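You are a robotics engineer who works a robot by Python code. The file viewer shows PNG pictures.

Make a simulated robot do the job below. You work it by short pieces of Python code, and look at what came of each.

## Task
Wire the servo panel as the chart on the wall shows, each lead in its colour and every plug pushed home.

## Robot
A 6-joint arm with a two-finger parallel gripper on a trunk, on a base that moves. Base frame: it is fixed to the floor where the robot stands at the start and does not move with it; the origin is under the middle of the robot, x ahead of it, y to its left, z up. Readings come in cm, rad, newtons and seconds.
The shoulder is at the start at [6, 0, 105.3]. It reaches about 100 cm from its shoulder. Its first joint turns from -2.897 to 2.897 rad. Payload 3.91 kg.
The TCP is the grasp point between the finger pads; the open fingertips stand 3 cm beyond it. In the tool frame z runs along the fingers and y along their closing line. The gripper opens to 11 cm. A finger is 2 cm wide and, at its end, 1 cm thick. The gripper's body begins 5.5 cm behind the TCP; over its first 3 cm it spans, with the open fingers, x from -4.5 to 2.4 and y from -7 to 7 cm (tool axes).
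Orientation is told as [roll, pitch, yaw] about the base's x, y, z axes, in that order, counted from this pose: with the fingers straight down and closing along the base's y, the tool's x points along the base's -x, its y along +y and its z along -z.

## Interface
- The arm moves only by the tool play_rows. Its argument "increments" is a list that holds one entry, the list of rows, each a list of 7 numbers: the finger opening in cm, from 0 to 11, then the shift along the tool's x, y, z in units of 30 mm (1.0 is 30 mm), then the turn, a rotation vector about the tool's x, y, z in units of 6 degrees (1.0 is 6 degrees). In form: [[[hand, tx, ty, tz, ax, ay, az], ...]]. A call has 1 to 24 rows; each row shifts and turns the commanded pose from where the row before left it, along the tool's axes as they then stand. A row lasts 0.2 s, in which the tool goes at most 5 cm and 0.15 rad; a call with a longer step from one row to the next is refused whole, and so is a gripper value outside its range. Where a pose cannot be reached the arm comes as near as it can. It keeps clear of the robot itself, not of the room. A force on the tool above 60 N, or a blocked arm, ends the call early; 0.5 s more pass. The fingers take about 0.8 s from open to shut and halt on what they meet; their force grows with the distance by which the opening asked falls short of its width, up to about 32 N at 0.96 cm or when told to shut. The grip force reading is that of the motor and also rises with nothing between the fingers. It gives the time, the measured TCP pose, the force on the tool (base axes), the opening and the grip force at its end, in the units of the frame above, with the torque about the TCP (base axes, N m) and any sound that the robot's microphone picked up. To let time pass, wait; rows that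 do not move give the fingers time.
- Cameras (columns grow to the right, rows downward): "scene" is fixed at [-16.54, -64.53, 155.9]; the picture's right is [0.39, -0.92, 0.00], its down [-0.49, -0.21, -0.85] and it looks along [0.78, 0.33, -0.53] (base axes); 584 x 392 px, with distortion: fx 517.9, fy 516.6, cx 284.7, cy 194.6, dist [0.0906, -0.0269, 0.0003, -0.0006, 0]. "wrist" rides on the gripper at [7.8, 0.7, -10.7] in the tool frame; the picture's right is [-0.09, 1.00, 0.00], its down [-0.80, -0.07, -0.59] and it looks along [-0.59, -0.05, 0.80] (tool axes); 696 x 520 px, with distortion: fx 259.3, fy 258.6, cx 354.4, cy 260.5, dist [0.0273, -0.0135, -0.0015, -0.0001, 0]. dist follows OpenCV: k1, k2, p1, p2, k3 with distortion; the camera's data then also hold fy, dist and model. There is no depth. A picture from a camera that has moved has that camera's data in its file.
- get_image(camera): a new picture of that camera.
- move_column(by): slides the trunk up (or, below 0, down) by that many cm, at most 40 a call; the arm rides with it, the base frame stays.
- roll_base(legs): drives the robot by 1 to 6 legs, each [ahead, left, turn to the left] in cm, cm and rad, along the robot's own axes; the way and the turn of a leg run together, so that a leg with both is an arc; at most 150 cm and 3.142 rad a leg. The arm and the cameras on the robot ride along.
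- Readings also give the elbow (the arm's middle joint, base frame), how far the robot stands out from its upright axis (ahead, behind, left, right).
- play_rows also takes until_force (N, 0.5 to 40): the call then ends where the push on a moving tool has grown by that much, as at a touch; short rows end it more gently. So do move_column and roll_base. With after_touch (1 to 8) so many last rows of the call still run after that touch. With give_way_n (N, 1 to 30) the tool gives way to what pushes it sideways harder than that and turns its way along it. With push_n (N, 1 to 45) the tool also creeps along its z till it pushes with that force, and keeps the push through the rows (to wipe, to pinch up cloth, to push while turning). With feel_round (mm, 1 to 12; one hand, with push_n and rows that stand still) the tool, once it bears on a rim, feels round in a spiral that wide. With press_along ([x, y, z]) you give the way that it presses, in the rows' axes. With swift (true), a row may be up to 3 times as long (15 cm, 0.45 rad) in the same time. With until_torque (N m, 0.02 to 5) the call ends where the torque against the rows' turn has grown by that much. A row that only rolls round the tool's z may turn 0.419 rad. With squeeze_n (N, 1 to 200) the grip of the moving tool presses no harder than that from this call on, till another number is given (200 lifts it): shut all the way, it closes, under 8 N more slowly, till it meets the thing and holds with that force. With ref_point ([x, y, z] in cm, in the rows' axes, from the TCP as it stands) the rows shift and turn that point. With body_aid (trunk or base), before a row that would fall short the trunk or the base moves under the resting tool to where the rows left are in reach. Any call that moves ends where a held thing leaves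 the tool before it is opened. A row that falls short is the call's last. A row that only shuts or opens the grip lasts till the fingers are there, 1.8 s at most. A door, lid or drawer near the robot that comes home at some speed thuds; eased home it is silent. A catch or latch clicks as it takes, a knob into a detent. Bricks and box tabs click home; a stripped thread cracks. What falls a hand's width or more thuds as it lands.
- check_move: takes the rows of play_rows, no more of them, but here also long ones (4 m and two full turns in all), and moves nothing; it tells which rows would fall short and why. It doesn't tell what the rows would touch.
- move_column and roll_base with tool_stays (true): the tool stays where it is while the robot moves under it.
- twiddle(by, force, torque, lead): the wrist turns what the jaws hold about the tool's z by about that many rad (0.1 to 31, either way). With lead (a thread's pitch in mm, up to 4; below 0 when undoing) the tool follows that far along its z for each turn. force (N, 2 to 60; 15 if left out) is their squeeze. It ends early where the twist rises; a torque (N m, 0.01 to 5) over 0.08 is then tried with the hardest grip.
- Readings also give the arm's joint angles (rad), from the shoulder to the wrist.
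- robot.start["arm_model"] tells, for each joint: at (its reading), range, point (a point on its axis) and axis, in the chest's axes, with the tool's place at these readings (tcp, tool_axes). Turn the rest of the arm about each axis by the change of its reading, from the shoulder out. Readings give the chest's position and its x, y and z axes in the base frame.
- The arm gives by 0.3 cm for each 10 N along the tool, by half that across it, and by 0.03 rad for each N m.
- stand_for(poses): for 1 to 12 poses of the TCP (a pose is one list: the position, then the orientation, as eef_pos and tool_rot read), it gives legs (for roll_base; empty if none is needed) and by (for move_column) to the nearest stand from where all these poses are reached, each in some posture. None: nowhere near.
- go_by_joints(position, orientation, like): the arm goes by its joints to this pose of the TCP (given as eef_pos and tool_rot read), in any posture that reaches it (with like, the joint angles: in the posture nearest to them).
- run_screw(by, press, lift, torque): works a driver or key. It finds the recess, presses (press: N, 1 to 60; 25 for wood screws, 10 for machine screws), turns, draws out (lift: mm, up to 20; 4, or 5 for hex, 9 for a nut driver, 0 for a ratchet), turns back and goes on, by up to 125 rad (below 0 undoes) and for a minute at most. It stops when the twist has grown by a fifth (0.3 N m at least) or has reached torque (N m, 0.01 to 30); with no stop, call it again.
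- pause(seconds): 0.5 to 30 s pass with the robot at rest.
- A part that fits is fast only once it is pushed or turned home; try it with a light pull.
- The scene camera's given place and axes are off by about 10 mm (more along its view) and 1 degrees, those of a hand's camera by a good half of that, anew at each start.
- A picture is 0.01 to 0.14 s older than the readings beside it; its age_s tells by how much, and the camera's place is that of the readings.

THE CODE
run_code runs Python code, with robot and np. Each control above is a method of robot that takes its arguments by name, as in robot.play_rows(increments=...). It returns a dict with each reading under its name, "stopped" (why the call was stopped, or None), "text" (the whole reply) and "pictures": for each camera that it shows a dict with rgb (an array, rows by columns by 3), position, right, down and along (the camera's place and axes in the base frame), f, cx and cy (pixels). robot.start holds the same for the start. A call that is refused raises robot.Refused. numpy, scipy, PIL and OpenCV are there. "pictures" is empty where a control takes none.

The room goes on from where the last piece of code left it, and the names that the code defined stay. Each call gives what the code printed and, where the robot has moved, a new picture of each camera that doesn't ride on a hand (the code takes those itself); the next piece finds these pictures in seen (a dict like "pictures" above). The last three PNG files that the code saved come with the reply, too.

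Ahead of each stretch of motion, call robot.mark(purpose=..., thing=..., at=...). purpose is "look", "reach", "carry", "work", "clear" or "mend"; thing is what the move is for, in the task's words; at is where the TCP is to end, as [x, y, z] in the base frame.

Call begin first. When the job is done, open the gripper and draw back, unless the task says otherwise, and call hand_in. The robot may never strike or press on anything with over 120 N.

Request:
begin()

```text
The code runs in /workdir/runs/start0.
clock: 0.0
eef_pos: [27.86, 39.3, 107.62]
tool_rot: [-0.001, -0.001, -0.001]
ft_force: [0.0, -0.4, 0.2]
ft_torque: [0.0, 0.0, 0.01]
gripper_width: 11.02
gripper_force: 0.1
joint angles: [-1.208, 0.421, 0.0, 1.545, 0.0, 1.175, 1.208]
elbow: [10.51, 12.01, 146.53]
trunk travel left (down, up): [-46.8, 7.2]
robot x, y, heading: [-0.03, 0.35, -0.0]
stands out: [32.4, 28.0, 46.7, 28.0]
chest position: [0.04, 0.14, 105.26]
chest axes: [[1.0, 0.0, -0.0001], [0.0, 1.0, -0.0012], [0.0001, 0.0012, 1.0]]
at 0 s; pictures: scene
```

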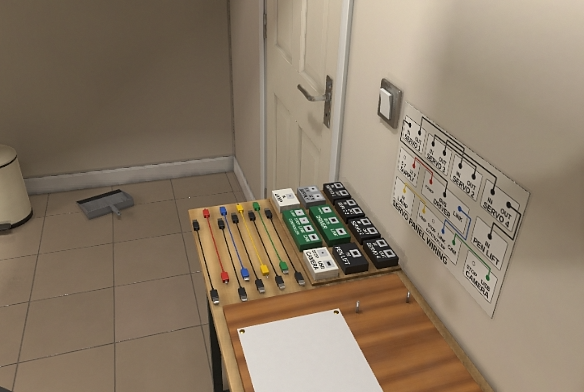

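```python
import numpy as np, cv2, json
from PIL import Image
print(robot.start.keys())
for k,v in robot.start.items():
    if k!='pictures': print(k, v)
r=robot.get_image(camera='wrist')
print(r['text'])
w=r['pictures']['wrist']
print({k:v for k,v in w.items() if k!='rgb'})
Image.fromarray(w['rgb']).save('w0.png')
s=robot.start['pictures']['scene']
print({k:v for k,v in s.items() if k!='rgb'})
im=Image.fromarray(s['rgb'])
im.crop((380,90,540,330)).resize((800,1200),Image.LANCZOS).save('chart.png')
im.crop((170,170,420,320)).resize((1500,900),Image.LANCZOS).save('panel.png')
```

```text
dict_keys(['stopped', 'text', 'clock', 'eef_pos', 'tool_rot', 'ft_force', 'ft_torque', 'gripper_width', 'gripper_force', 'joint angles', 'elbow', 'trunk travel left (down, up)', 'robot x, y, heading', 'stands out', 'chest position', 'chest axes', 'pictures', 'arm_model'])
stopped None
text clock: 0.0
eef_pos: [27.86, 39.3, 107.62]
tool_rot: [-0.001, -0.001, -0.001]
ft_force: [0.0, -0.4, 0.2]
ft_torque: [0.0, 0.0, 0.01]
gripper_width: 11.02
gripper_force: 0.1
joint angles: [-1.208, 0.421, 0.0, 1.545, 0.0, 1.175, 1.208]
elbow: [10.51, 12.01, 146.53]
trunk travel left (down, up): [-46.8, 7.2]
robot x, y, heading: [-0.03, 0.35, -0.0]
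stands out: [32.4, 28.0, 46.7, 28.0]
chest position: [0.04, 0.14, 105.26]
chest axes: [[1.0, 0.0, -0.0001], [0.0, 1.0, -0.0012], [0.0001, 0.0012, 1.0]]
clock 0.0
eef_pos [27.86, 39.3, 107.62]
tool_rot [-0.001, -0.001, -0.001]
ft_force [0.0, -0.4, 0.2]
ft_torque [0.0, 0.0, 0.01]
gripper_width 11.02
gripper_force 0.1
joint angles [-1.208, 0.421, 0.0, 1.545, 0.0, 1.175, 1.208]
elbow [10.51, 12.01, 146.53]
trunk travel left (down, up) [-46.8, 7.2]
robot x, y, heading [-0.03, 0.35, -0.0]
stands out [32.4, 28.0, 46.7, 28.0]
chest position [0.04, 0.14, 105.26]
chest axes [[1.0, 0.0, -0.0001], [0.0, 1.0, -0.0012], [0.0001, 0.0012, 1.0]]
arm_model {'at': [-1.20777, 0.4208, 0.0, 1.54514, 0.0, 1.17548, 1.20777], 'range': [[-2.86234, 2.86234], [-1.46608, 2.05949], [0.0, 0.0], [0.03491, 2.6529], [-2.86234, 2.86234], [-2.00713, 2.00713], [-3.00197, 3.00197]], 'point': [[6.0, -0.11, -17.99], [5.99, -0.13, 0.01], [7.87, 4.78, 11.79], [10.61, 11.97, 41.32], [13.7, 20.13, 32.28], [27.81, 38.95, 22.88], [27.81, 38.96, 15.88]], 'axis': [[0.0001, 0.0012, -1.0], [-0.9348, 0.3551, 0.0004], [0.0, 0.0, 0.0], [-0.9348, 0.3551, 0.0004], [0.3278, 0.8633, -0.3839], [-0.9348, 0.3551, 0.0004], [0.0001, 0.0015, -1.0]], 'slides': [False, False, False, False, False, False, False], 'tcp': [27.81, 38.98, 2.38], 'tool_axes': [[-1.0, 0.0, -0.0001], [0.0, 1.0, 0.0015], [0.0001, 0.0015, -1.0]]}
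taken
{'position': array([ 20.07,  39.81, 118.34]), 'right': array([ 8.660e-02,  9.962e-01, -8.000e-04]), 'down': array([ 0.8009, -0.0692,  0.5948]), 'along': array([ 0.5926, -0.0523, -0.8039]), 'f': 259.3, 'cx': 354.4, 'cy': 260.5, 'fy': 258.6, 'dist': array([ 0.0273, -0.0135, -0.0015, -0.0001,  0.    ]), 'model': 'radial', 'age_s': 0.052}
{'position': array([-16.54, -64.53, 155.9 ]), 'right': array([ 0.3931, -0.9195,  0.    ]), 'down': array([-0.4866, -0.208 , -0.8485]), 'along': array([ 0.7802,  0.3336, -0.5292]), 'f': 517.9, 'cx': 284.7, 'cy': 194.6, 'fy': 516.6, 'dist': array([ 0.0906, -0.0269,  0.0003, -0.0006,  0.    ]), 'model': 'radial', 'age_s': 0.038}
at 0 s; pictures: w0.png, chart.png, panel.png
```

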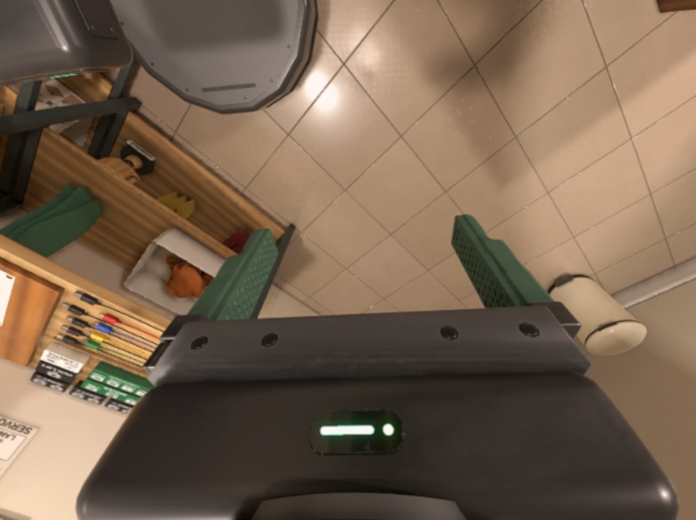

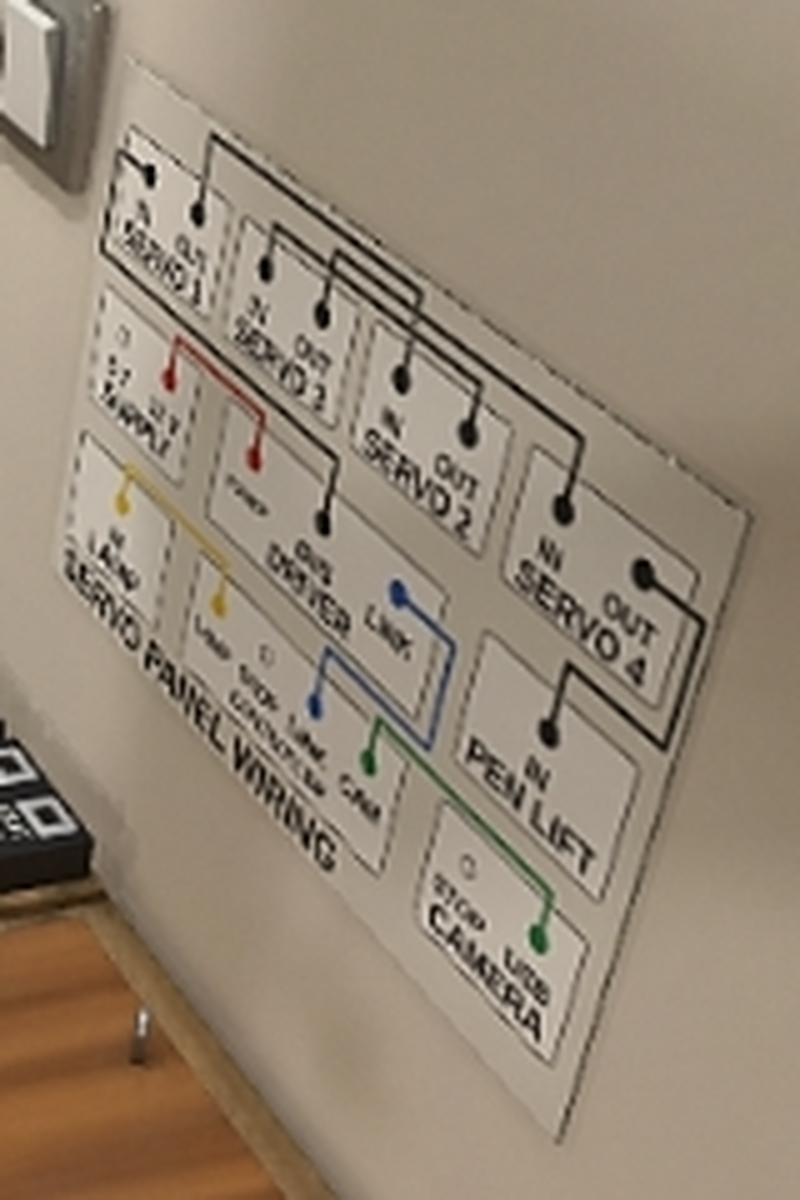

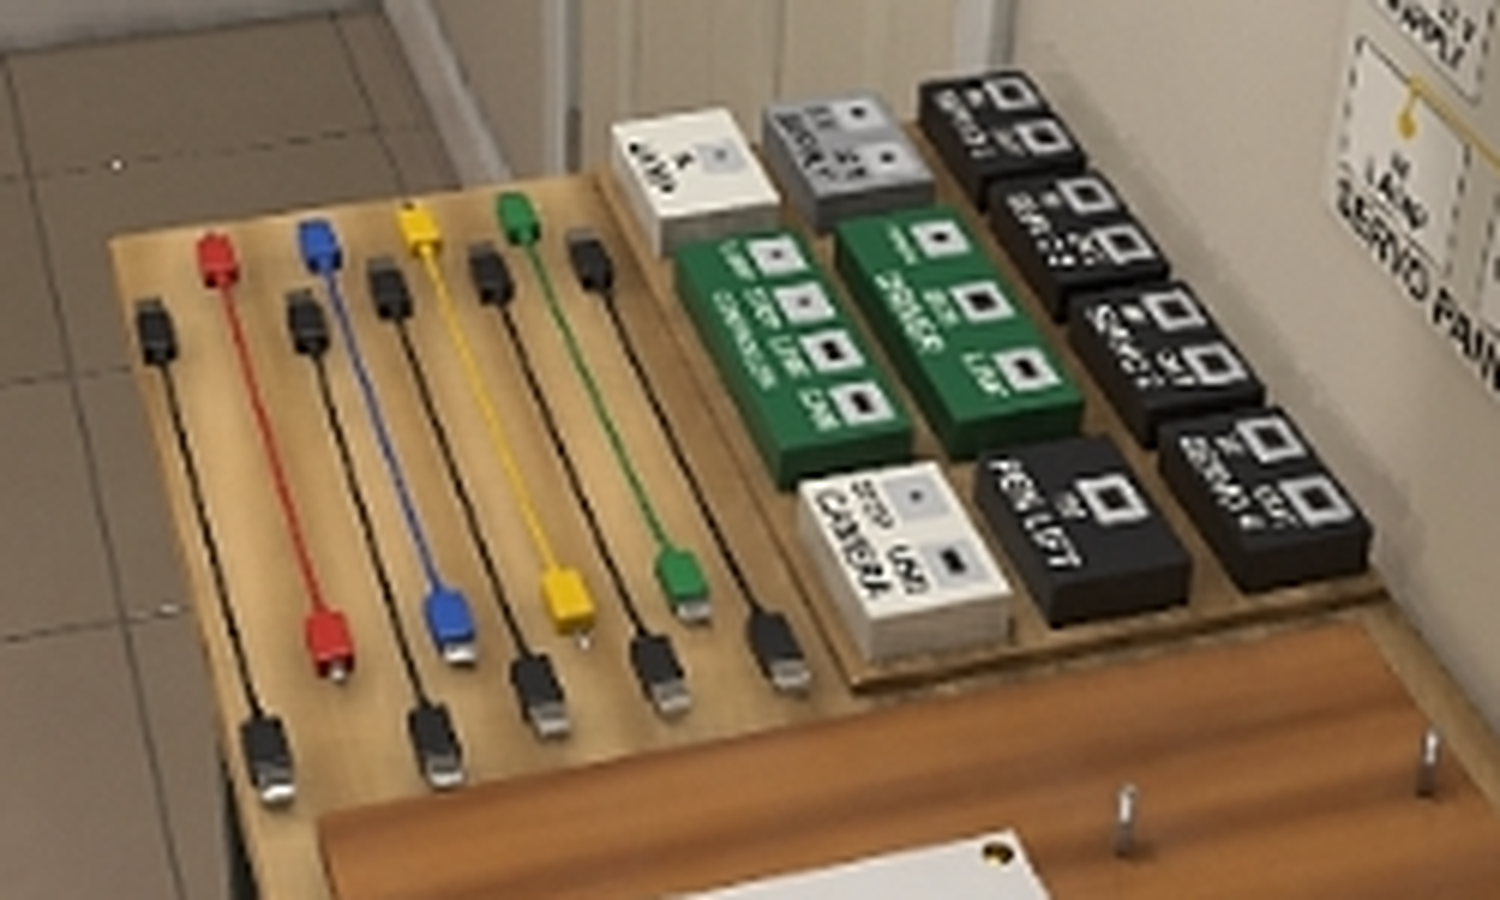

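```python
from scipy.spatial.transform import Rotation as Rot
def Kof(c): return np.array([[c['f'],0,c['cx']],[0,c['fy'],c['cy']],[0,0,1.]])
def Rof(c):
    M=np.array([c['right'],c['down'],c['along']]).T
    u,_,vt=np.linalg.svd(M); return u@vt
def ray(c,uv):
    p=cv2.undistortPoints(np.array([[uv]],float),Kof(c),np.array(c['dist'],float))[0,0]
    d=Rof(c)@np.array([p[0],p[1],1.]); return np.array(c['position'],float),d/np.linalg.norm(d)
def onz(c,uv,z):
    o,d=ray(c,uv); return o+d*(z-o[2])/d[2]
def proj(c,P):
    P=np.atleast_2d(np.array(P,float)); Q=(P-np.array(c['position']))@Rof(c)
    uv,_=cv2.projectPoints(Q,np.zeros(3),np.zeros(3),Kof(c),np.array(c['dist'],float)); return uv[:,0]
def tri(obs):
    A=np.zeros((3,3));b=np.zeros(3)
    for c,uv in obs:
        o,d=ray(c,uv);M=np.eye(3)-np.outer(d,d);A+=M;b+=M@o
    P=np.linalg.solve(A,b)
    return P,[np.round(proj(c,P)[0]-np.array(uv),1) for c,uv in obs]
def crop(c,box,sc,name,grid=None):
    rgb=c['rgb'] if isinstance(c,dict) else c
    x0,y0,x1,y1=[int(b) for b in box]
    im=Image.fromarray(rgb).crop((x0,y0,x1,y1)).resize(((x1-x0)*sc,(y1-y0)*sc),Image.BICUBIC)
    a=np.array(im)
    if grid:
        for x in range((x0//grid+1)*grid,x1,grid):
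            X=int((x-x0+.5)*sc); cv2.line(a,(X,0),(X,8),(0,255,255),1); cv2.putText(a,str(x),(X-12,20),0,0.4,(0,255,255),1)
        for y in range((y0//grid+1)*grid,y1,grid):
            Y=int((y-y0+.5)*sc); cv2.line(a,(0,Y),(8,Y),(0,255,255),1); cv2.putText(a,str(y),(10,Y+4),0,0.4,(0,255,255),1)
    Image.fromarray(a).save(name)
S0=s;W0=w
crop(w,(0,260,180,440),6,'a.png',10)
# rectified chart
src=np.float32([[405.6,101.5],[530.2,192.5],[491.8,318.2],[389.8,204.5]])
dst=np.float32([[40,40],[1360,40],[1360,900],[40,900]])
H=cv2.getPerspectiveTransform(src,dst)
Image.fromarray(cv2.warpPerspective(s['rgb'],H,(1400,940),flags=cv2.INTER_CUBIC)).save('b.png')
```

```text
at 0 s; pictures: a.png, b.png
```

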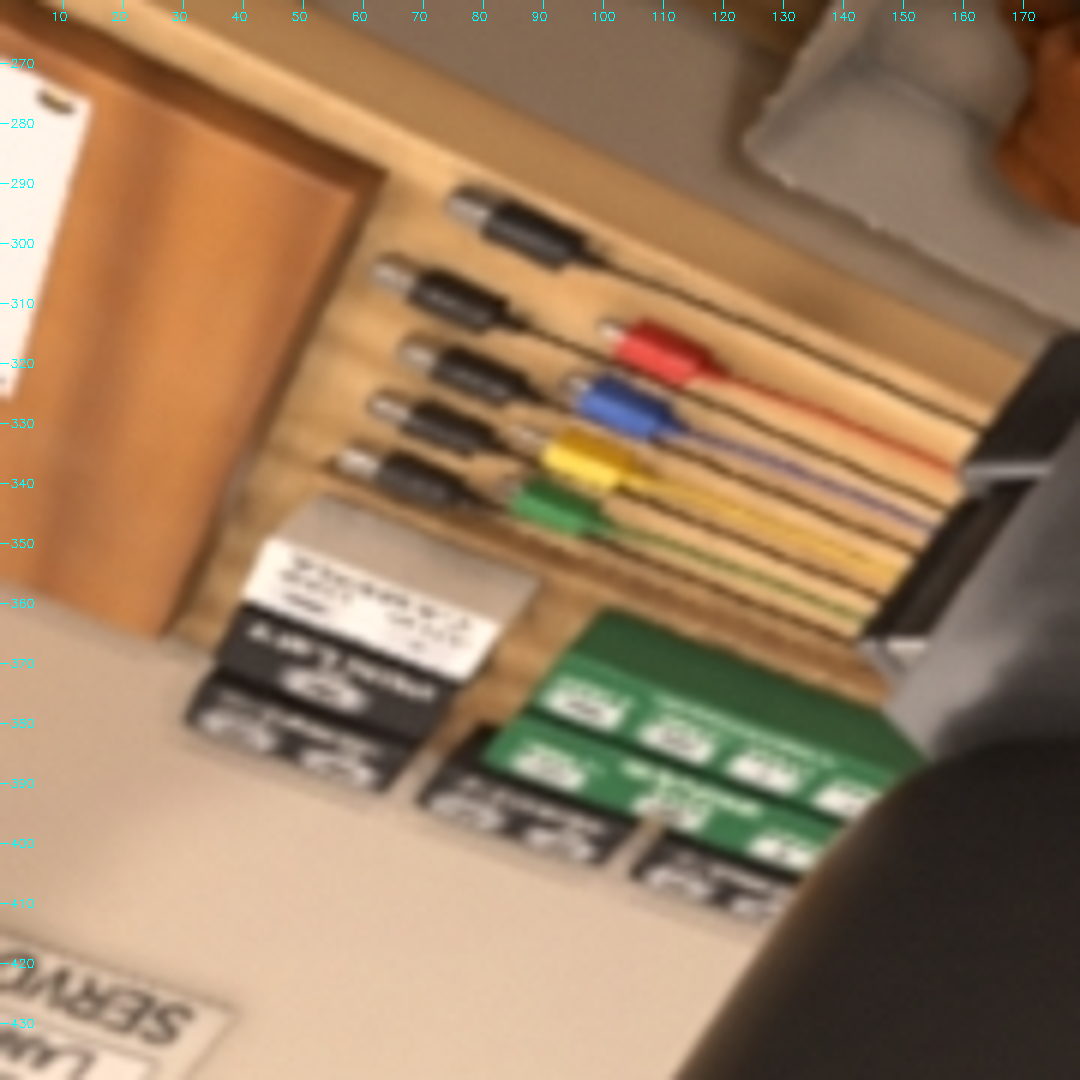

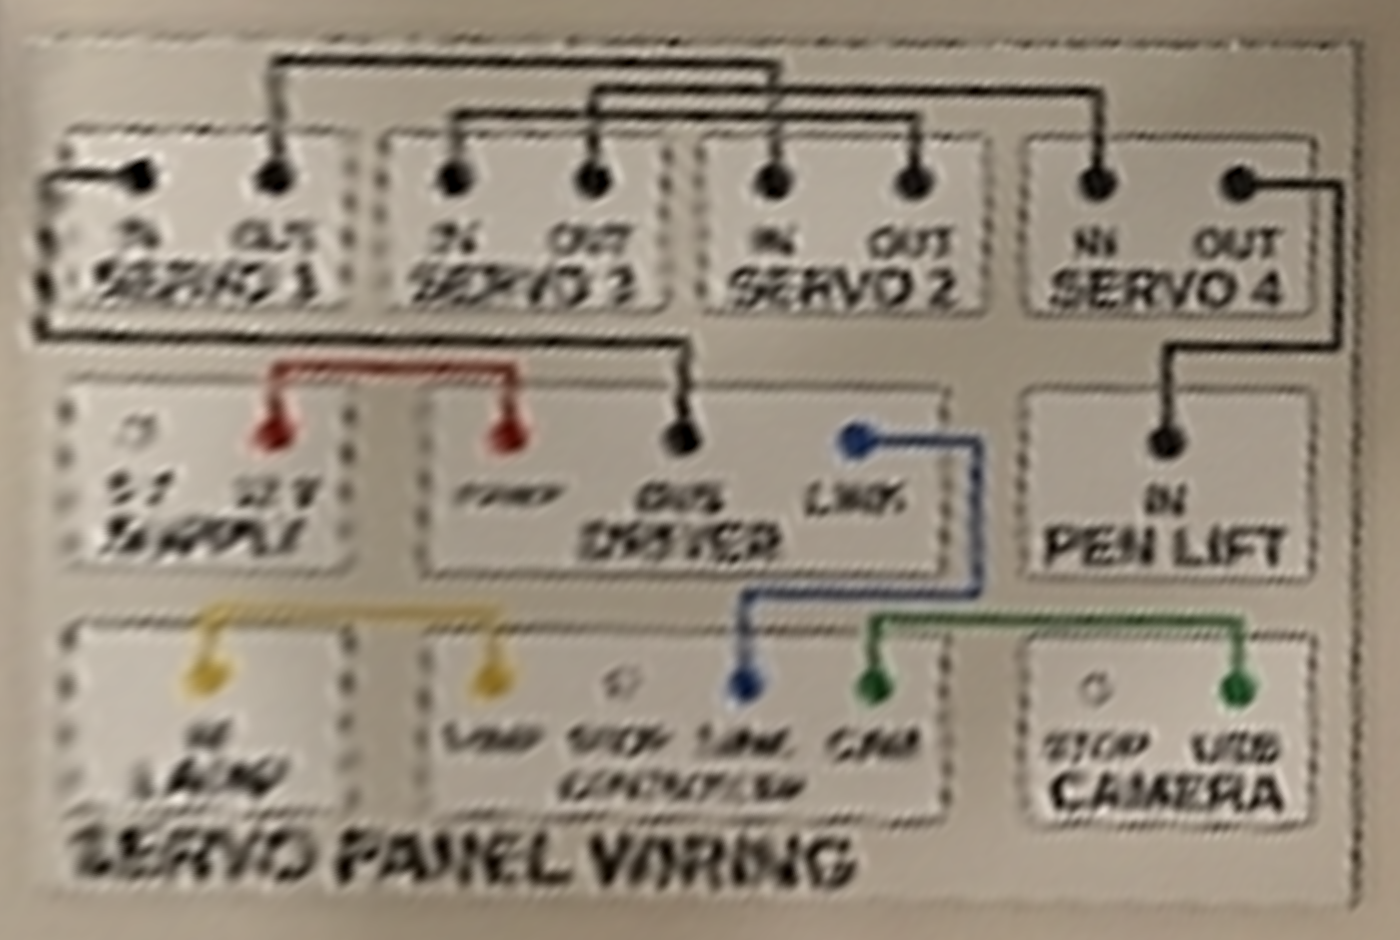

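```python
def sp(x,y): return (170+x/6-.5,170+y/6-.5)
def wp(x,y): return (x/6-.5,260+y/6-.5)
pairs={'blk1':(sp(268,745),wp(530,232)),'red':(sp(330,640),wp(660,352)),'blue':(sp(448,615),wp(622,408)),'yel':(sp(568,597),wp(590,458)),'grn':(sp(682,573),wp(555,506)),'blk5':(sp(775,640),wp(420,478)),
'camcorner':(sp(865,622),wp(268,540)),'camcorner2':(sp(798,483),wp(500,625)),'tack':(sp(998,853),wp(55,102)),'usb':(sp(953,560),wp(305,603))}
for k,(a,b) in pairs.items():
    P,e=tri([(S0,a),(W0,b)]);print(k,P.round(1),e)
```

```text
blk1 [ 53.6 -18.3  79.5] [array([ 0.1, -0.3]), array([ 0. , -0.3])]
red [ 59.6 -17.5  79.6] [array([ 0.3, -0.9]), array([ 0.1, -1. ])]
blue [ 62.4 -20.9  79.6] [array([ 0.2, -0.8]), array([ 0.1, -0.8])]
yel [ 65.4 -24.5  79.4] [array([ 0.2, -0.9]), array([ 0.1, -0.9])]
grn [ 68.2 -27.9  79.4] [array([ 0.1, -0.6]), array([ 0.1, -0.6])]
blk5 [ 66.4 -32.5  79.2] [array([ 0.2, -0.7]), array([ 0.1, -0.7])]
camcorner [ 66.  -36.2  81.8] [array([ 0.4, -1.8]), array([ 0.2, -1.8])]
camcorner2 [ 72.3 -31.1  81.9] [array([ 0.2, -1. ]), array([ 0.1, -1. ])]
tack [ 55.3 -43.1  75.9] [array([-8.7, 23.2]), array([-3.7, 21.5])]
usb [ 70.3 -38.   81.9] [array([ 0.2, -1. ]), array([ 0.1, -1. ])]
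at 0 s; pictures: none, as the robot has not moved
```

```python
def topview(c,z,x0,x1,y0,y1,sc,name=None,grid=5):
    # up = +x, left = +y
    xs=np.arange(x1,x0,-1/sc); ys=np.arange(y1,y0,-1/sc)
    X,Y=np.meshgrid(xs,ys,indexing='ij')
    P=np.stack([X.ravel(),Y.ravel(),np.full(X.size,z)],1)
    uv=fproj(c,P).reshape(X.shape+(2,)).astype(np.float32)
    a=cv2.remap(c['rgb'],uv[...,0],uv[...,1],cv2.INTER_CUBIC)
    for x in np.arange(np.ceil(x0/grid)*grid,x1,grid):
        r_=int((x1-x)*sc); cv2.line(a,(0,r_),(10,r_),(0,255,255),1); cv2.putText(a,'%g'%x,(12,r_+4),0,0.4,(0,255,255),1)
    for y in np.arange(np.ceil(y0/grid)*grid,y1,grid):
        r_=int((y1-y)*sc); cv2.line(a,(r_,0),(r_,10),(0,255,255),1); cv2.putText(a,'%g'%y,(r_-10,22),0,0.4,(0,255,255),1)
    if name: Image.fromarray(a).save(name)
    return a
def fproj(c,P):
    P=np.atleast_2d(np.array(P,float)); Q=(P-np.array(c['position']))@Rof(c)
    zz=np.maximum(Q[:,2],1e-3); x=Q[:,0]/zz;y=Q[:,1]/zz;r2=np.minimum(x*x+y*y,3.2)
    k1,k2,p1,p2,k3=c['dist']; f=1+k1*r2+k2*r2*r2
    xd=x*f+2*p1*x*y+p2*(r2+2*x*x); yd=y*f+p1*(r2+2*y*y)+2*p2*x*y
    return np.stack([xd*c['f']+c['cx'],yd*c['fy']+c['cy']],1)
topview(S0,79.3,0,130,-80,30,8,'a.png',10);
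for n,uv in {'tblFL':sp(110,240),'tblFR':sp(600,172),'front':(229,391),'back':(492,391),'blk1a':sp(268,745),'blk1b':sp(158,335)}.items(): print(n,onz(S0,uv,78.7).round(1))
```

```text
tblFL [80.1  5.1 78.7]
tblFR [ 93.9 -12.7  78.7]
front [ 34.1 -32.4  78.7]
back [ 52.3 -74.   78.7]
blk1a [ 54.3 -17.8  78.7]
blk1b [74.6 -0.8 78.7]
at 0 s; pictures: a.png
```

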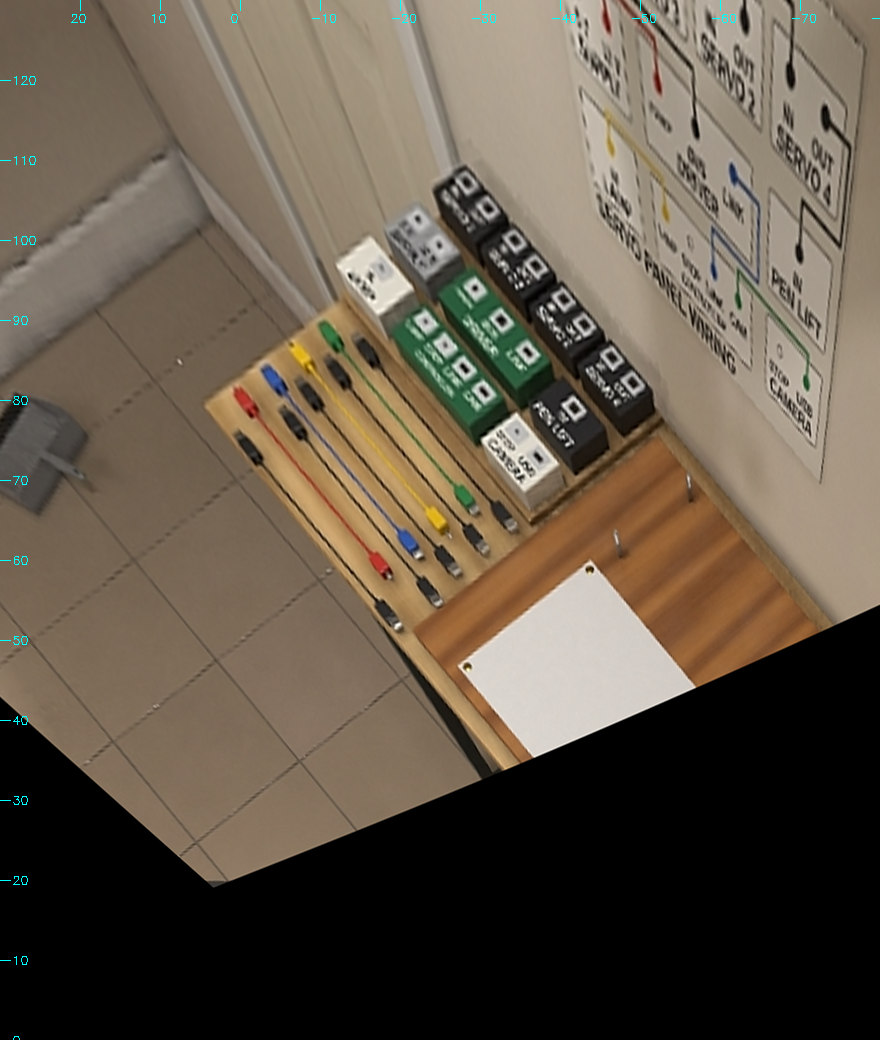

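```python
AM=robot.start['arm_model']
JI=[0,1,3,4,5,6]
q0=np.array(AM['at']);PT=np.array(AM['point']);AX=np.array(AM['axis']);RNG=np.array(AM['range'])
T0=np.eye(4);T0[:3,:3]=np.array(AM['tool_axes']).T;T0[:3,3]=AM['tcp']
def fk(q,pts=False):
    T=np.eye(4);J=[]
    for i in JI:
        a=AX[i]/np.linalg.norm(AX[i])
        J.append((T[:3,:3]@PT[i]+T[:3,3],T[:3,:3]@a))
        R=Rot.from_rotvec(a*(q[i]-q0[i])).as_matrix();M=np.eye(4);M[:3,:3]=R;M[:3,3]=PT[i]-R@PT[i];T=T@M
    T=T@T0
    return (T,J) if pts else T
def ik(p,R,q,it=60):
    q=np.array(q,float)
    for _ in range(it):
        T,J=fk(q,True);e=np.r_[(p-T[:3,3])/30,Rot.from_matrix(R@T[:3,:3].T).as_rotvec()]
        if np.linalg.norm(e)<1e-4:break
        Jm=np.array([np.r_[np.cross(a,T[:3,3]-o)/30,a] for o,a in J]).T
        d=Jm.T@np.linalg.solve(Jm@Jm.T+1e-4*np.eye(6),e);d*=min(1,0.3/np.abs(d).max());q[JI]+=d
    return q,np.linalg.norm(e)
Z=np.array([0,0,1.])
def Rgrip(n,m,a):
    # plug nose n, plug top face m, tool a rad off the nose axis, camera on the nose side
    n=np.array(n,float);m=np.array(m,float)
    z=np.cos(a)*n-np.sin(a)*m;x=np.sin(a)*n+np.cos(a)*m
    return np.array([x,np.cross(z,x),z]).T
a45=np.radians(45)
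tests={'pickR near':((48,30,79.5),(0,-1,0),Z),'pickR far':((66,30,79.5),(0,-1,0),Z),'pickL near':((51,63,79.5),(0,1,0),Z),'pickL far':((64,63,79.5),(0,1,0),Z),
'pick toward':((60,46,79.5),(-1,0,0),Z),'pick diag':((60,36,79.5),(-.707,-.707,0),Z),
'ins far L':((86,63,84),-Z,(-1,0,0)),'ins far M':((86,46,84),-Z,(-1,0,0)),'ins far R':((86,30,84),-Z,(-1,0,0)),'ins near M':((73,46,84),-Z,(-1,0,0))}
for u0,v0,zc in [(2,46,80),(2,46,72),(8,46,75),(8,46,68),(2,46,88)]:
    print(u0,v0,zc)
    for k,(p,n,m) in tests.items():
        R=Rgrip(n,m,a45);pp=np.array(p)-3*R[:,2]-np.array([u0,v0,zc])
        q,e=ik(pp,R,[0,.4,0,1.3,0,1,0]);T,J=fk(q,True)
        print('  ',k,q[JI].round(2),round(e,3),'elbow',(J[2][0]+[u0,v0,zc]).round(0))
```

```text
2 46 80
   pickR near [-0.12  0.44  1.9  -0.89  1.13 -0.91] 0.0 elbow [ 22.  47. 121.]
   pickR far [-0.09  0.78  1.31 -0.83  1.27 -1.13] 0.0 elbow [ 35.  48. 114.]
   pickL near [-0.11  0.46  1.56  0.86  1.18  1.31] 0.0 elbow [ 23.  47. 121.]
   pickL far [-0.09  0.71  1.16  0.82  1.3   1.42] 0.0 elbow [ 32.  48. 116.]
   pick toward [-0.1   1.01  0.72  0.08  2.19  0.12] 0.0 elbow [ 41.  49. 107.]
   pick diag [-0.12  0.9   1.03 -0.47  1.85 -0.64] 0.0 elbow [ 38.  50. 111.]
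   ins far L [-0.36  0.86  0.97 -0.46  0.61  0.65] 0.0 elbow [ 35.  56. 112.]
   ins far M [-0.11  0.8   1.03 -0.15  0.54  0.21] 0.0 elbow [ 35.  49. 114.]
   ins far R [ 0.15  0.84  0.9   0.18  0.64 -0.25] 0.0 elbow [ 36.  42. 113.]
   ins near M [-0.13  0.53  1.51 -0.29  0.33  0.37] 0.0 elbow [ 25.  48. 120.]
2 46 72
   pickR near [-0.13  0.32  1.78 -0.82  1.29 -1.1 ] 0.0 elbow [ 17.  47. 114.]
   pickR far [-0.09  0.7   1.2  -0.8   1.4  -1.27] 0.0 elbow [ 32.  48. 108.]
   pickL near [-0.12  0.35  1.46  0.81  1.32  1.48] 0.0 elbow [ 18.  47. 114.]
   pickL far [-0.09  0.63  1.06  0.79  1.43  1.55] 0.0 elbow [ 29.  48. 110.]
   pick toward [-0.1   0.95  0.59  0.1   2.37  0.14] 0.0 elbow [ 40.  49. 101.]
   pick diag [-0.12  0.83  0.92 -0.5   2.   -0.73] 0.0 elbow [ 36.  49. 105.]
   ins far L [-0.37  0.81  0.82 -0.36  0.8   0.53] 0.0 elbow [ 34.  56. 105.]
   ins far M [-0.11  0.74  0.89 -0.12  0.73  0.16] 0.0 elbow [ 33.  49. 107.]
   ins far R [ 0.15  0.79  0.76  0.15  0.82 -0.21] 0.0 elbow [ 35.  42. 106.]
   ins near M [-0.14  0.44  1.37 -0.18  0.55  0.25] 0.0 elbow [ 22.  48. 113.]
8 46 75
   pickR near [-0.15  0.23  1.99 -0.84  1.22 -0.99] 0.0 elbow [ 19.  47. 118.]
   pickR far [-0.1   0.6   1.46 -0.82  1.3  -1.15] 0.0 elbow [ 34.  48. 113.]
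   pickL near [-0.13  0.26  1.66  0.84  1.23  1.4 ] 0.0 elbow [ 20.  47. 118.]
   pickL far [-0.1   0.53  1.3   0.81  1.32  1.46] 0.0 elbow [ 31.  48. 115.]
   pick toward [-0.11  0.82  0.94  0.09  2.17  0.13] 0.0 elbow [ 42.  49. 108.]
   pick diag [-0.13  0.72  1.21 -0.46  1.85 -0.63] 0.0 elbow [ 38.  49. 111.]
   ins far L [-0.4   0.68  1.14 -0.49  0.63  0.69] 0.0 elbow [ 35.  55. 111.]
   ins far M [-0.12  0.62  1.19 -0.16  0.56  0.22] 0.0 elbow [ 35.  48. 113.]
   ins far R [ 0.17  0.66  1.05  0.19  0.66 -0.27] 0.0 elbow [ 36.  42. 112.]
   ins near M [-0.15  0.34  1.61 -0.27  0.42  0.35] 0.0 elbow [ 24.  47. 117.]
8 46 68
   pickR near [-0.16  0.14  1.86 -0.79  1.38 -1.16] 0.0 elbow [ 15.  46. 111.]
   pickR far [-0.1   0.54  1.35 -0.79  1.42 -1.28] 0.0 elbow [ 32.  48. 108.]
   pickL near [-0.14  0.18  1.55  0.8   1.36  1.56] 0.0 elbow [ 17.  46. 111.]
   pickL far [-0.1   0.46  1.19  0.79  1.44  1.58] 0.0 elbow [ 29.  47. 109.]
   pick toward [-0.11  0.77  0.82  0.1   2.34  0.15] 0.0 elbow [ 40.  49. 102.]
   pick diag [-0.13  0.66  1.1  -0.49  2.   -0.71] 0.0 elbow [ 36.  49. 105.]
   ins far L [-0.4   0.65  0.99 -0.4   0.8   0.58] 0.0 elbow [ 34.  54. 105.]
   ins far M [-0.12  0.58  1.05 -0.13  0.74  0.18] 0.0 elbow [ 33.  48. 107.]
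   ins far R [ 0.17  0.63  0.92  0.16  0.82 -0.23] 0.0 elbow [ 35.  42. 106.]
   ins near M [-0.16  0.28  1.47 -0.19  0.62  0.26] 0.0 elbow [ 21.  47. 111.]
2 46 88
   pickR near [-0.11  0.6   1.98 -1.01  0.98 -0.69] 0.0 elbow [ 28.  48. 126.]
   pickR far [-0.08  0.89  1.38 -0.88  1.15 -0.99] 0.0 elbow [ 38.  48. 119.]
   pickL near [-0.1   0.61  1.62  0.94  1.06  1.13] 0.0 elbow [ 28.  48. 126.]
   pickL far [-0.09  0.82  1.21  0.86  1.19  1.29] 0.0 elbow [ 36.  48. 121.]
   pick toward [-0.1   1.09  0.8   0.08  2.04  0.1 ] 0.0 elbow [ 44.  49. 112.]
   pick diag [-0.12  0.99  1.1  -0.46  1.71 -0.57] 0.0 elbow [ 41.  50. 116.]
   ins far L [-0.36  0.94  1.09 -0.62  0.44  0.83] 0.0 elbow [ 38.  57. 118.]
   ins far M [-0.11  0.88  1.13 -0.22  0.36  0.28] 0.0 elbow [ 38.  49. 119.]
   ins far R [ 0.15  0.91  0.98  0.23  0.48 -0.32] 0.0 elbow [ 39.  41. 118.]
   ins near M [ 0.02  0.65  1.71 -1.78 -0.02  1.76] 0.005 elbow [ 30.  45. 125.]
at 0 s; pictures: none, as the robot has not moved
```

```python
TH=np.radians(-50.2)
RT=Rot.from_rotvec([0,0,TH]).as_matrix()   # table (u,v,z) -> base
def B(p): return RT@np.array(p,float)
def Tt(p): return RT.T@np.array(p,float)
R0=np.diag([-1.,1,-1])
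def Rtool(rpy): return Rot.from_euler('xyz',rpy).as_matrix()@R0
ST={'r':robot.start}
def show(r):
    p,R=pose(r)
    print('t',r.get('clock'),'stop:',r.get('stopped'),'| tcp',p.round(2),'F',Tt(r['ft_force']).round(1),'M',Tt(r['ft_torque']).round(2),'w',r['gripper_width'],'gf',r['gripper_force'],'q',r['joint angles'])
    for l in r['text'].split('\n'):
        if l.split(':')[0] not in ('clock','eef_pos','tool_rot','ft_force','ft_torque','gripper_width','gripper_force','joint angles','elbow','trunk travel left (down, up)','robot x, y, heading','stands out','chest position','chest axes'): print('   >',l)
def pose(r=None):
    r=r or ST['r']; return Tt(r['eef_pos']),RT.T@Rtool(r['tool_rot'])
d=B([6,46,0])[:2]-np.array([-0.03,0.35])
c,s_=np.cos(-TH/2),np.sin(-TH/2)
leg=(TH/2)/np.sin(TH/2)*np.array([[c,-s_],[s_,c]])@d
print(leg)
robot.mark(purpose='reach',thing='leads and servo panel',at=list(B([33.9,85,107.6])))
r=robot.roll_base(legs=[[float(leg[0]),float(leg[1]),float(TH)]]);ST['r']=r
print(r['text']);print(Tt(list(r['robot x, y, heading'][:2])+[0]))
```

```text
[25.94412834 40.07635677]
clock: 3.1
eef_pos: [86.46, 26.11, 107.59]
tool_rot: [-0.001, 0.001, -0.892]
ft_force: [0.0, 0.3, -0.7]
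ft_torque: [0.02, -0.02, 0.0]
gripper_width: 11.02
gripper_force: 0.0
joint angles: [-1.208, 0.421, 0.0, 1.545, 0.0, 1.176, 1.208]
elbow: [54.62, 22.37, 146.64]
trunk travel left (down, up): [-46.8, 7.2]
robot x, y, heading: [38.7, 22.9, -0.893]
stands out: [32.4, 28.0, 46.7, 28.0]
chest position: [38.55, 23.18, 105.35]
chest axes: [[0.6276, -0.7785, -0.0001], [0.7785, 0.6276, -0.0014], [0.0011, 0.0008, 1.0]]
[ 7.17855268 44.39108448  0.        ]
at 3 s; pictures: scene
```

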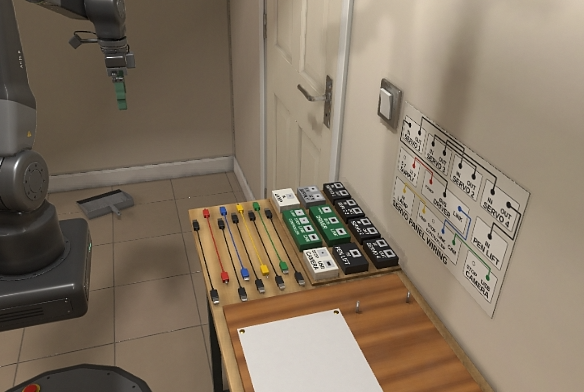

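```python
PICS=[]
def snap(name=None):
    r=robot.get_image(camera='wrist');c=dict(r['pictures']['wrist'])
    c['tp'],c['tR']=pose()
    for k in ('position','right','down','along'): c[k]=Tt(c[k])
    c['w']=ST['r']['gripper_width'];c['q']=ST['r']['joint angles']
    PICS.append(c)
    if name: Image.fromarray(c['rgb']).resize((1392,1040),Image.BICUBIC).save(name)
    return c
def scene():
    c=dict(robot.get_image(camera='scene')['pictures']['scene'])
    for k in ('position','right','down','along'): c[k]=Tt(c[k])
    return c
robot.mark(purpose='reach',thing='leads and servo panel',at=ST['r']['eef_pos'])
r=robot.move_column(by=-27,tool_stays=True);ST['r']=r
print(r['text'])
c=snap('a.png')
```

```text
clock: 7.8
eef_pos: [86.5, 26.11, 107.61]
tool_rot: [-0.001, 0.001, -0.892]
ft_force: [0.3, 0.2, 0.0]
ft_torque: [0.0, -0.01, 0.02]
gripper_width: 11.02
gripper_force: 0.0
joint angles: [-1.208, 0.319, 0.0, 0.906, 0.0, 1.916, 1.208]
elbow: [50.55, 21.04, 120.72]
trunk travel left (down, up): [-19.8, 34.2]
robot x, y, heading: [38.71, 22.9, -0.893]
stands out: [32.4, 28.0, 46.6, 28.0]
chest position: [38.52, 23.2, 78.33]
chest axes: [[0.6277, -0.7785, 0.0], [0.7785, 0.6277, -0.0011], [0.0009, 0.0007, 1.0]]
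at 8 s; pictures: scene, a.png
```

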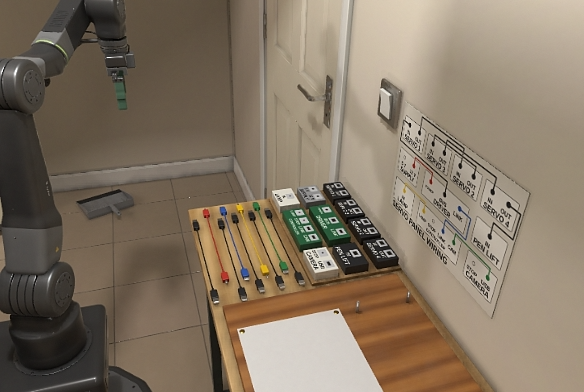

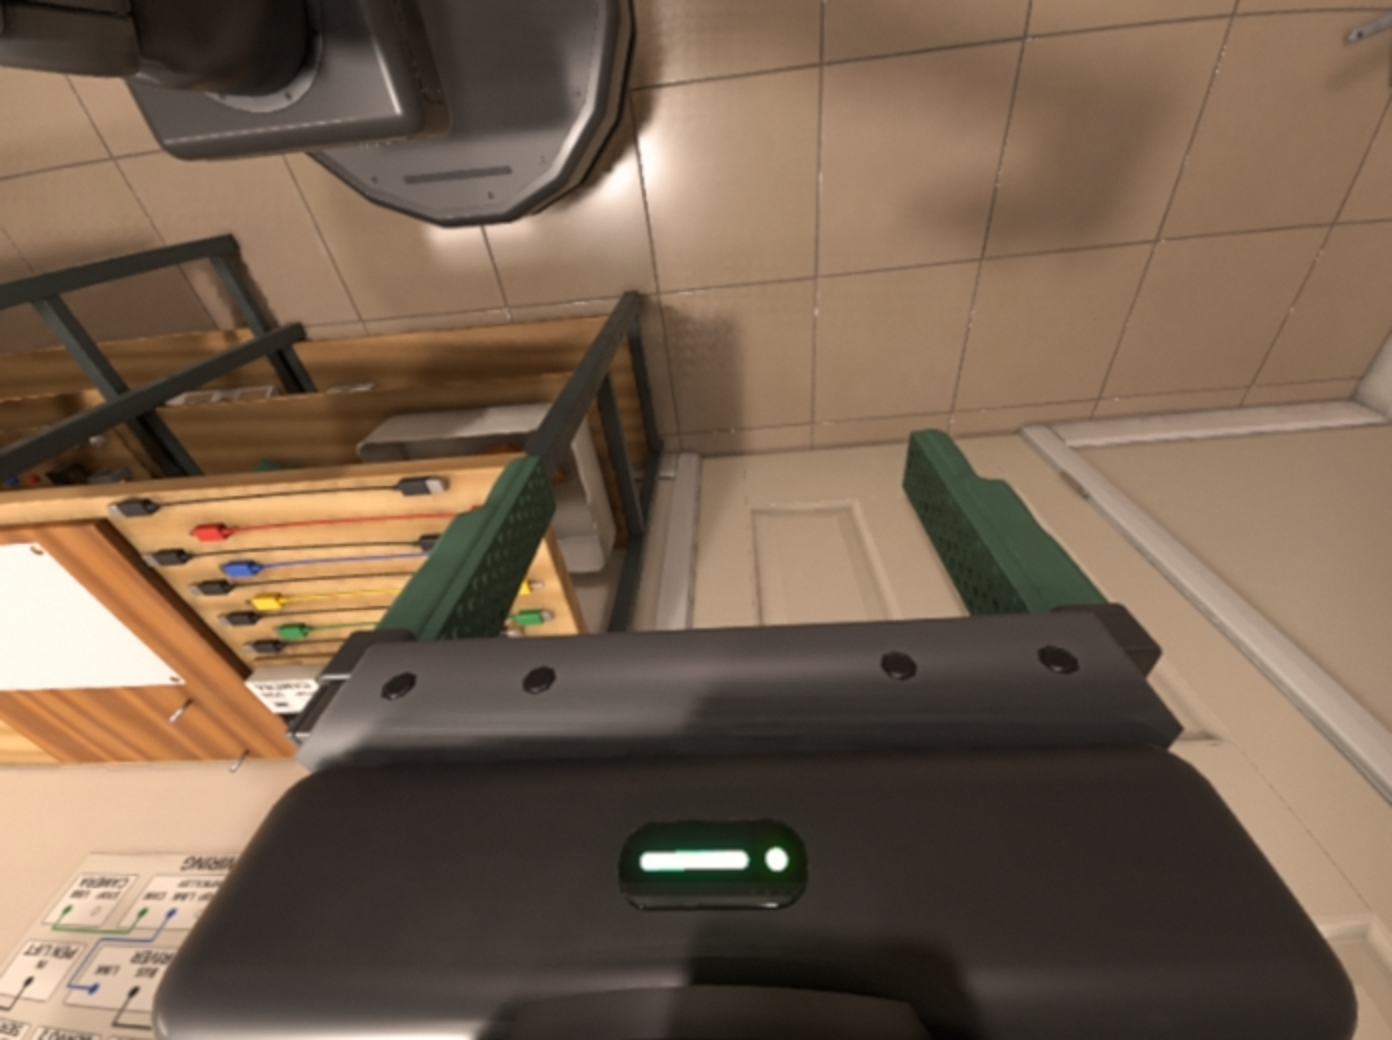

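```python
from scipy.interpolate import CubicSpline, PchipInterpolator
from scipy.spatial.transform import Slerp, RotationSpline
def rows_from(seq,p,R):
    rows=[]
    for (p1,R1,w) in seq:
        t=R.T@(p1-p)/3.0; a=np.degrees(Rot.from_matrix(R.T@R1).as_rotvec())/6
        rows.append([float(w)]+[float(x) for x in t]+[float(x) for x in a]); p,R=p1,R1
    return rows
def plan(wps,w=None,v=4.0,om=0.13,start=None,ease=True):
    # wps: list of (p,R); smooth path through them
    p0,Rr=start or pose()
    P=[p0]+[np.array(a[0],float) for a in wps];Rs=[Rr]+[a[1] for a in wps]
    d=[max(np.linalg.norm(P[i+1]-P[i])/v,np.linalg.norm(Rot.from_matrix(Rs[i].T@Rs[i+1]).as_rotvec())/om,1e-3) for i in range(len(wps))]
    s=np.r_[0,np.cumsum(d)]
    fp=PchipInterpolator(s,np.array(P)) if len(P)>2 else (lambda t:P[0]+np.outer(t/s[-1],P[1]-P[0]))
    fr=Slerp(s,Rot.from_matrix(np.array(Rs)))
    N=max(1,int(np.ceil(s[-1]+(1 if ease and s[-1]>1 else 0))))
    while True:
        wt=np.ones(N)
        if ease and N>=3: wt[0]=wt[-1]=0.5
        t=np.minimum(np.cumsum(wt)/wt.sum()*s[-1],s[-1])
        pp=fp(t);RR=fr(t).as_matrix()
        w0=ST.get('w',11.0);w1=w0 if w is None else w
        rows=rows_from([(pp[i],RR[i],w1) for i in range(N)],p0,Rr)
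        A=np.array(rows)
        if np.linalg.norm(A[:,1:4],axis=1).max()*3<min(4.9,v*1.25) and np.radians(np.linalg.norm(A[:,4:],axis=1).max()*6)<0.148: return rows
        N+=1
def play(rows,**kw):
    for i in range(0,len(rows),24):
        r=robot.play_rows(increments=[rows[i:i+24]],**kw);ST['r']=r;ST['w']=rows[min(i+23,len(rows)-1)][0]
        if r['stopped']:break
    show(r);return r
def go(wps,w=None,v=4.0,om=0.13,**kw):
    return play(plan(wps,w,v,om),**kw)
def check(wps,**kw):
    rows=plan(wps,**kw);print(len(rows),'rows',robot.check_move(increments=[rows[:24]])['text'])
def mark(purpose,thing,p): robot.mark(purpose=purpose,thing=thing,at=[float(x) for x in B(p)])
U=np.array([1.,0,0]);V=np.array([0,1.,0])
RpR=Rgrip(-V,Z,a45)
wps=[((70,60,92),RpR)]
check(wps)
mark('reach','black lead',wps[-1][0])
r=go(wps,w=3.0)
c=snap('a.png')
```

```text
15 rows would fall short: row 4, 5, 6, 7, 8, 10 (row 4: joint 5 at its end (1 is at the shoulder); short by 2.0 cm and 0.087 rad; another posture of the arm reaches the last pose; with body_aid the robot looks for a place from which the rows are in reach)
t 9.6 stop: None | tcp [ 43.11  77.53 103.9 ] F [-0.4 -0.5  0.3] M [ 0.01  0.   -0.03] w 2.95 gf 0.1 q [-0.993, 0.403, 0.0, 0.913, 0.003, 2.014, 0.654]
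   > out of reach, approached as far as the arm can: row 4 (row 4: joint 5 at its end (1 is at the shoulder); short by 0.9 cm and 0.052 rad)
   > joints allow a turn about the tool's z of: [2.269, -3.665]
at 10 s; pictures: scene, a.png
```

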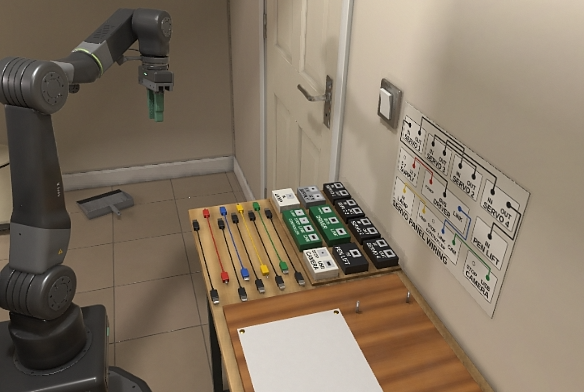

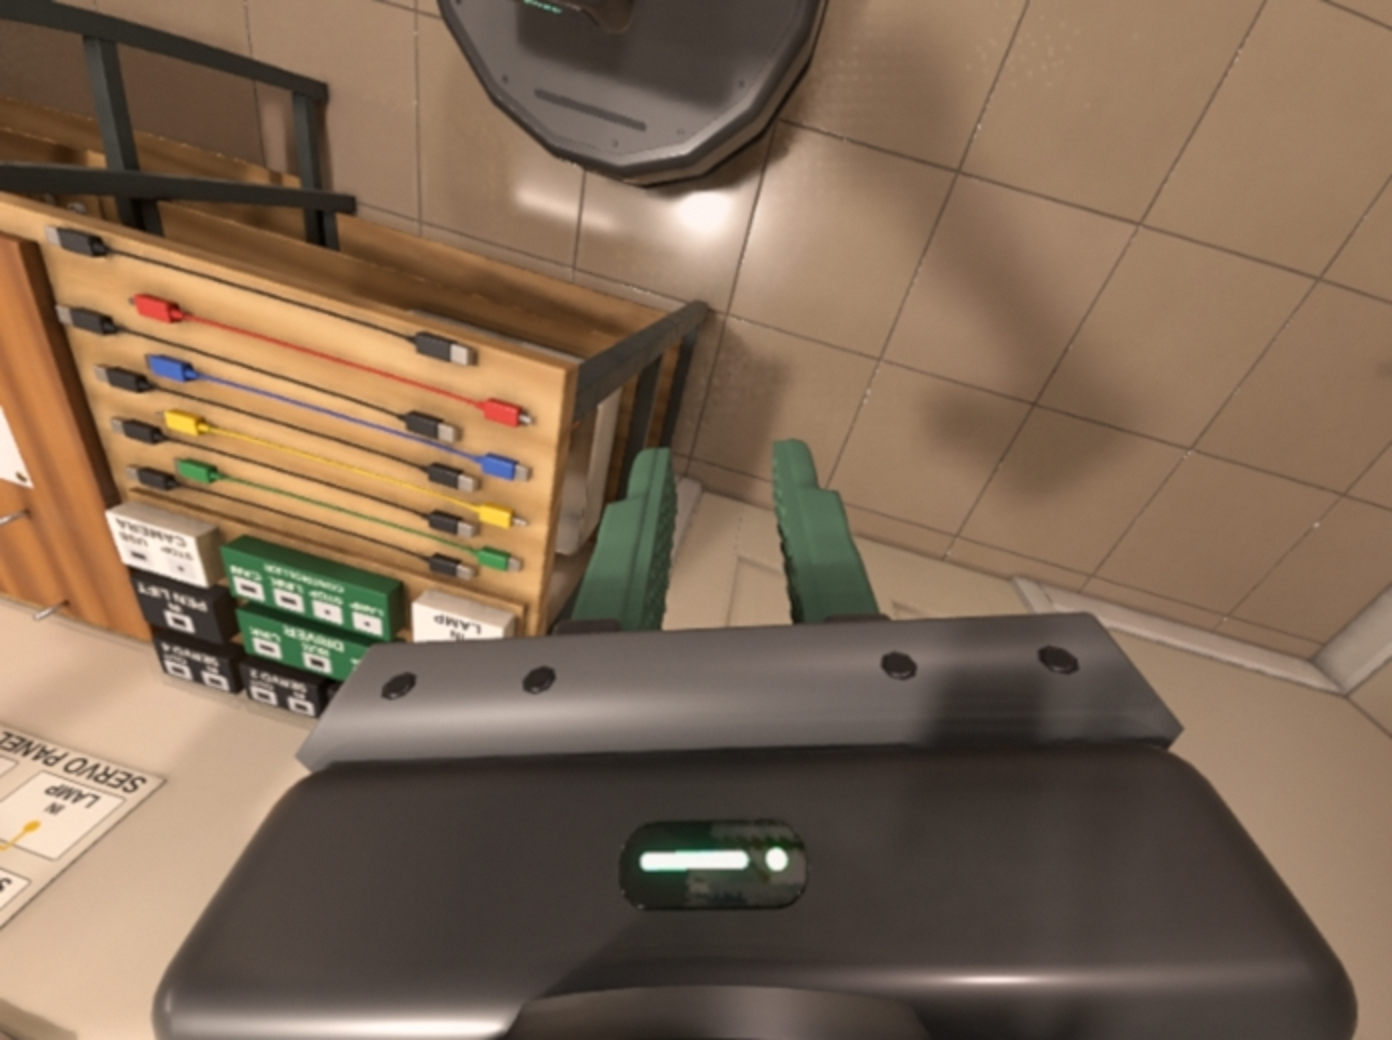

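```python
def chest():
    r=ST['r'];return Tt(r['chest position']),RT.T@np.array(r['chest axes']).T
def qpath(rows,start=None,q=None):
    p,R=start or pose();cp,cR=chest();q=np.array(ST['r']['joint angles'] if q is None else q);Q=[]
    for a in rows:
        p=p+R@np.array(a[1:4])*3;R=R@Rot.from_rotvec(np.radians(np.array(a[4:])*6)).as_matrix()
        q,e=ik(cR.T@(p-cp),cR.T@R,q);Q.append(np.r_[q[JI],e])
    return np.array(Q)
def okq(rows,verbose=False):
    Q=qpath(rows);lo=RNG[JI,0]+.02;hi=RNG[JI,1]-.02
    bad=((Q[:,:6]<lo)|(Q[:,:6]>hi)).any(1)|(Q[:,6]>2e-3)
    if verbose or bad.any(): print(Q.round(2))
    return not bad.any()
def go(wps,w=None,v=4.0,om=0.13,**kw):
    rows=plan(wps,w,v,om)
    if not okq(rows): raise RuntimeError('path out of range')
    return play(rows,**kw)
rad=np.radians
wps=[((58,68,93),Rgrip((-.5,-.866,0),Z,rad(85))),((75,59,88.5),Rgrip(-V,Z,rad(60)))]
mark('reach','black lead',wps[-1][0])
r=go(wps,w=3.0)
c=snap('a.png')
```

```text
t 12.5 stop: None | tcp [74.92 59.18 88.52] F [ 0.9 -0.8  0.6] M [ 0.01 -0.02  0.  ] w 2.95 gf 0.0 q [-0.489, 0.904, 0.0, 0.677, -0.473, 1.792, -1.148]
   > joints allow a turn about the tool's z of: [4.014, -1.745]
at 12 s; pictures: scene, a.png
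```

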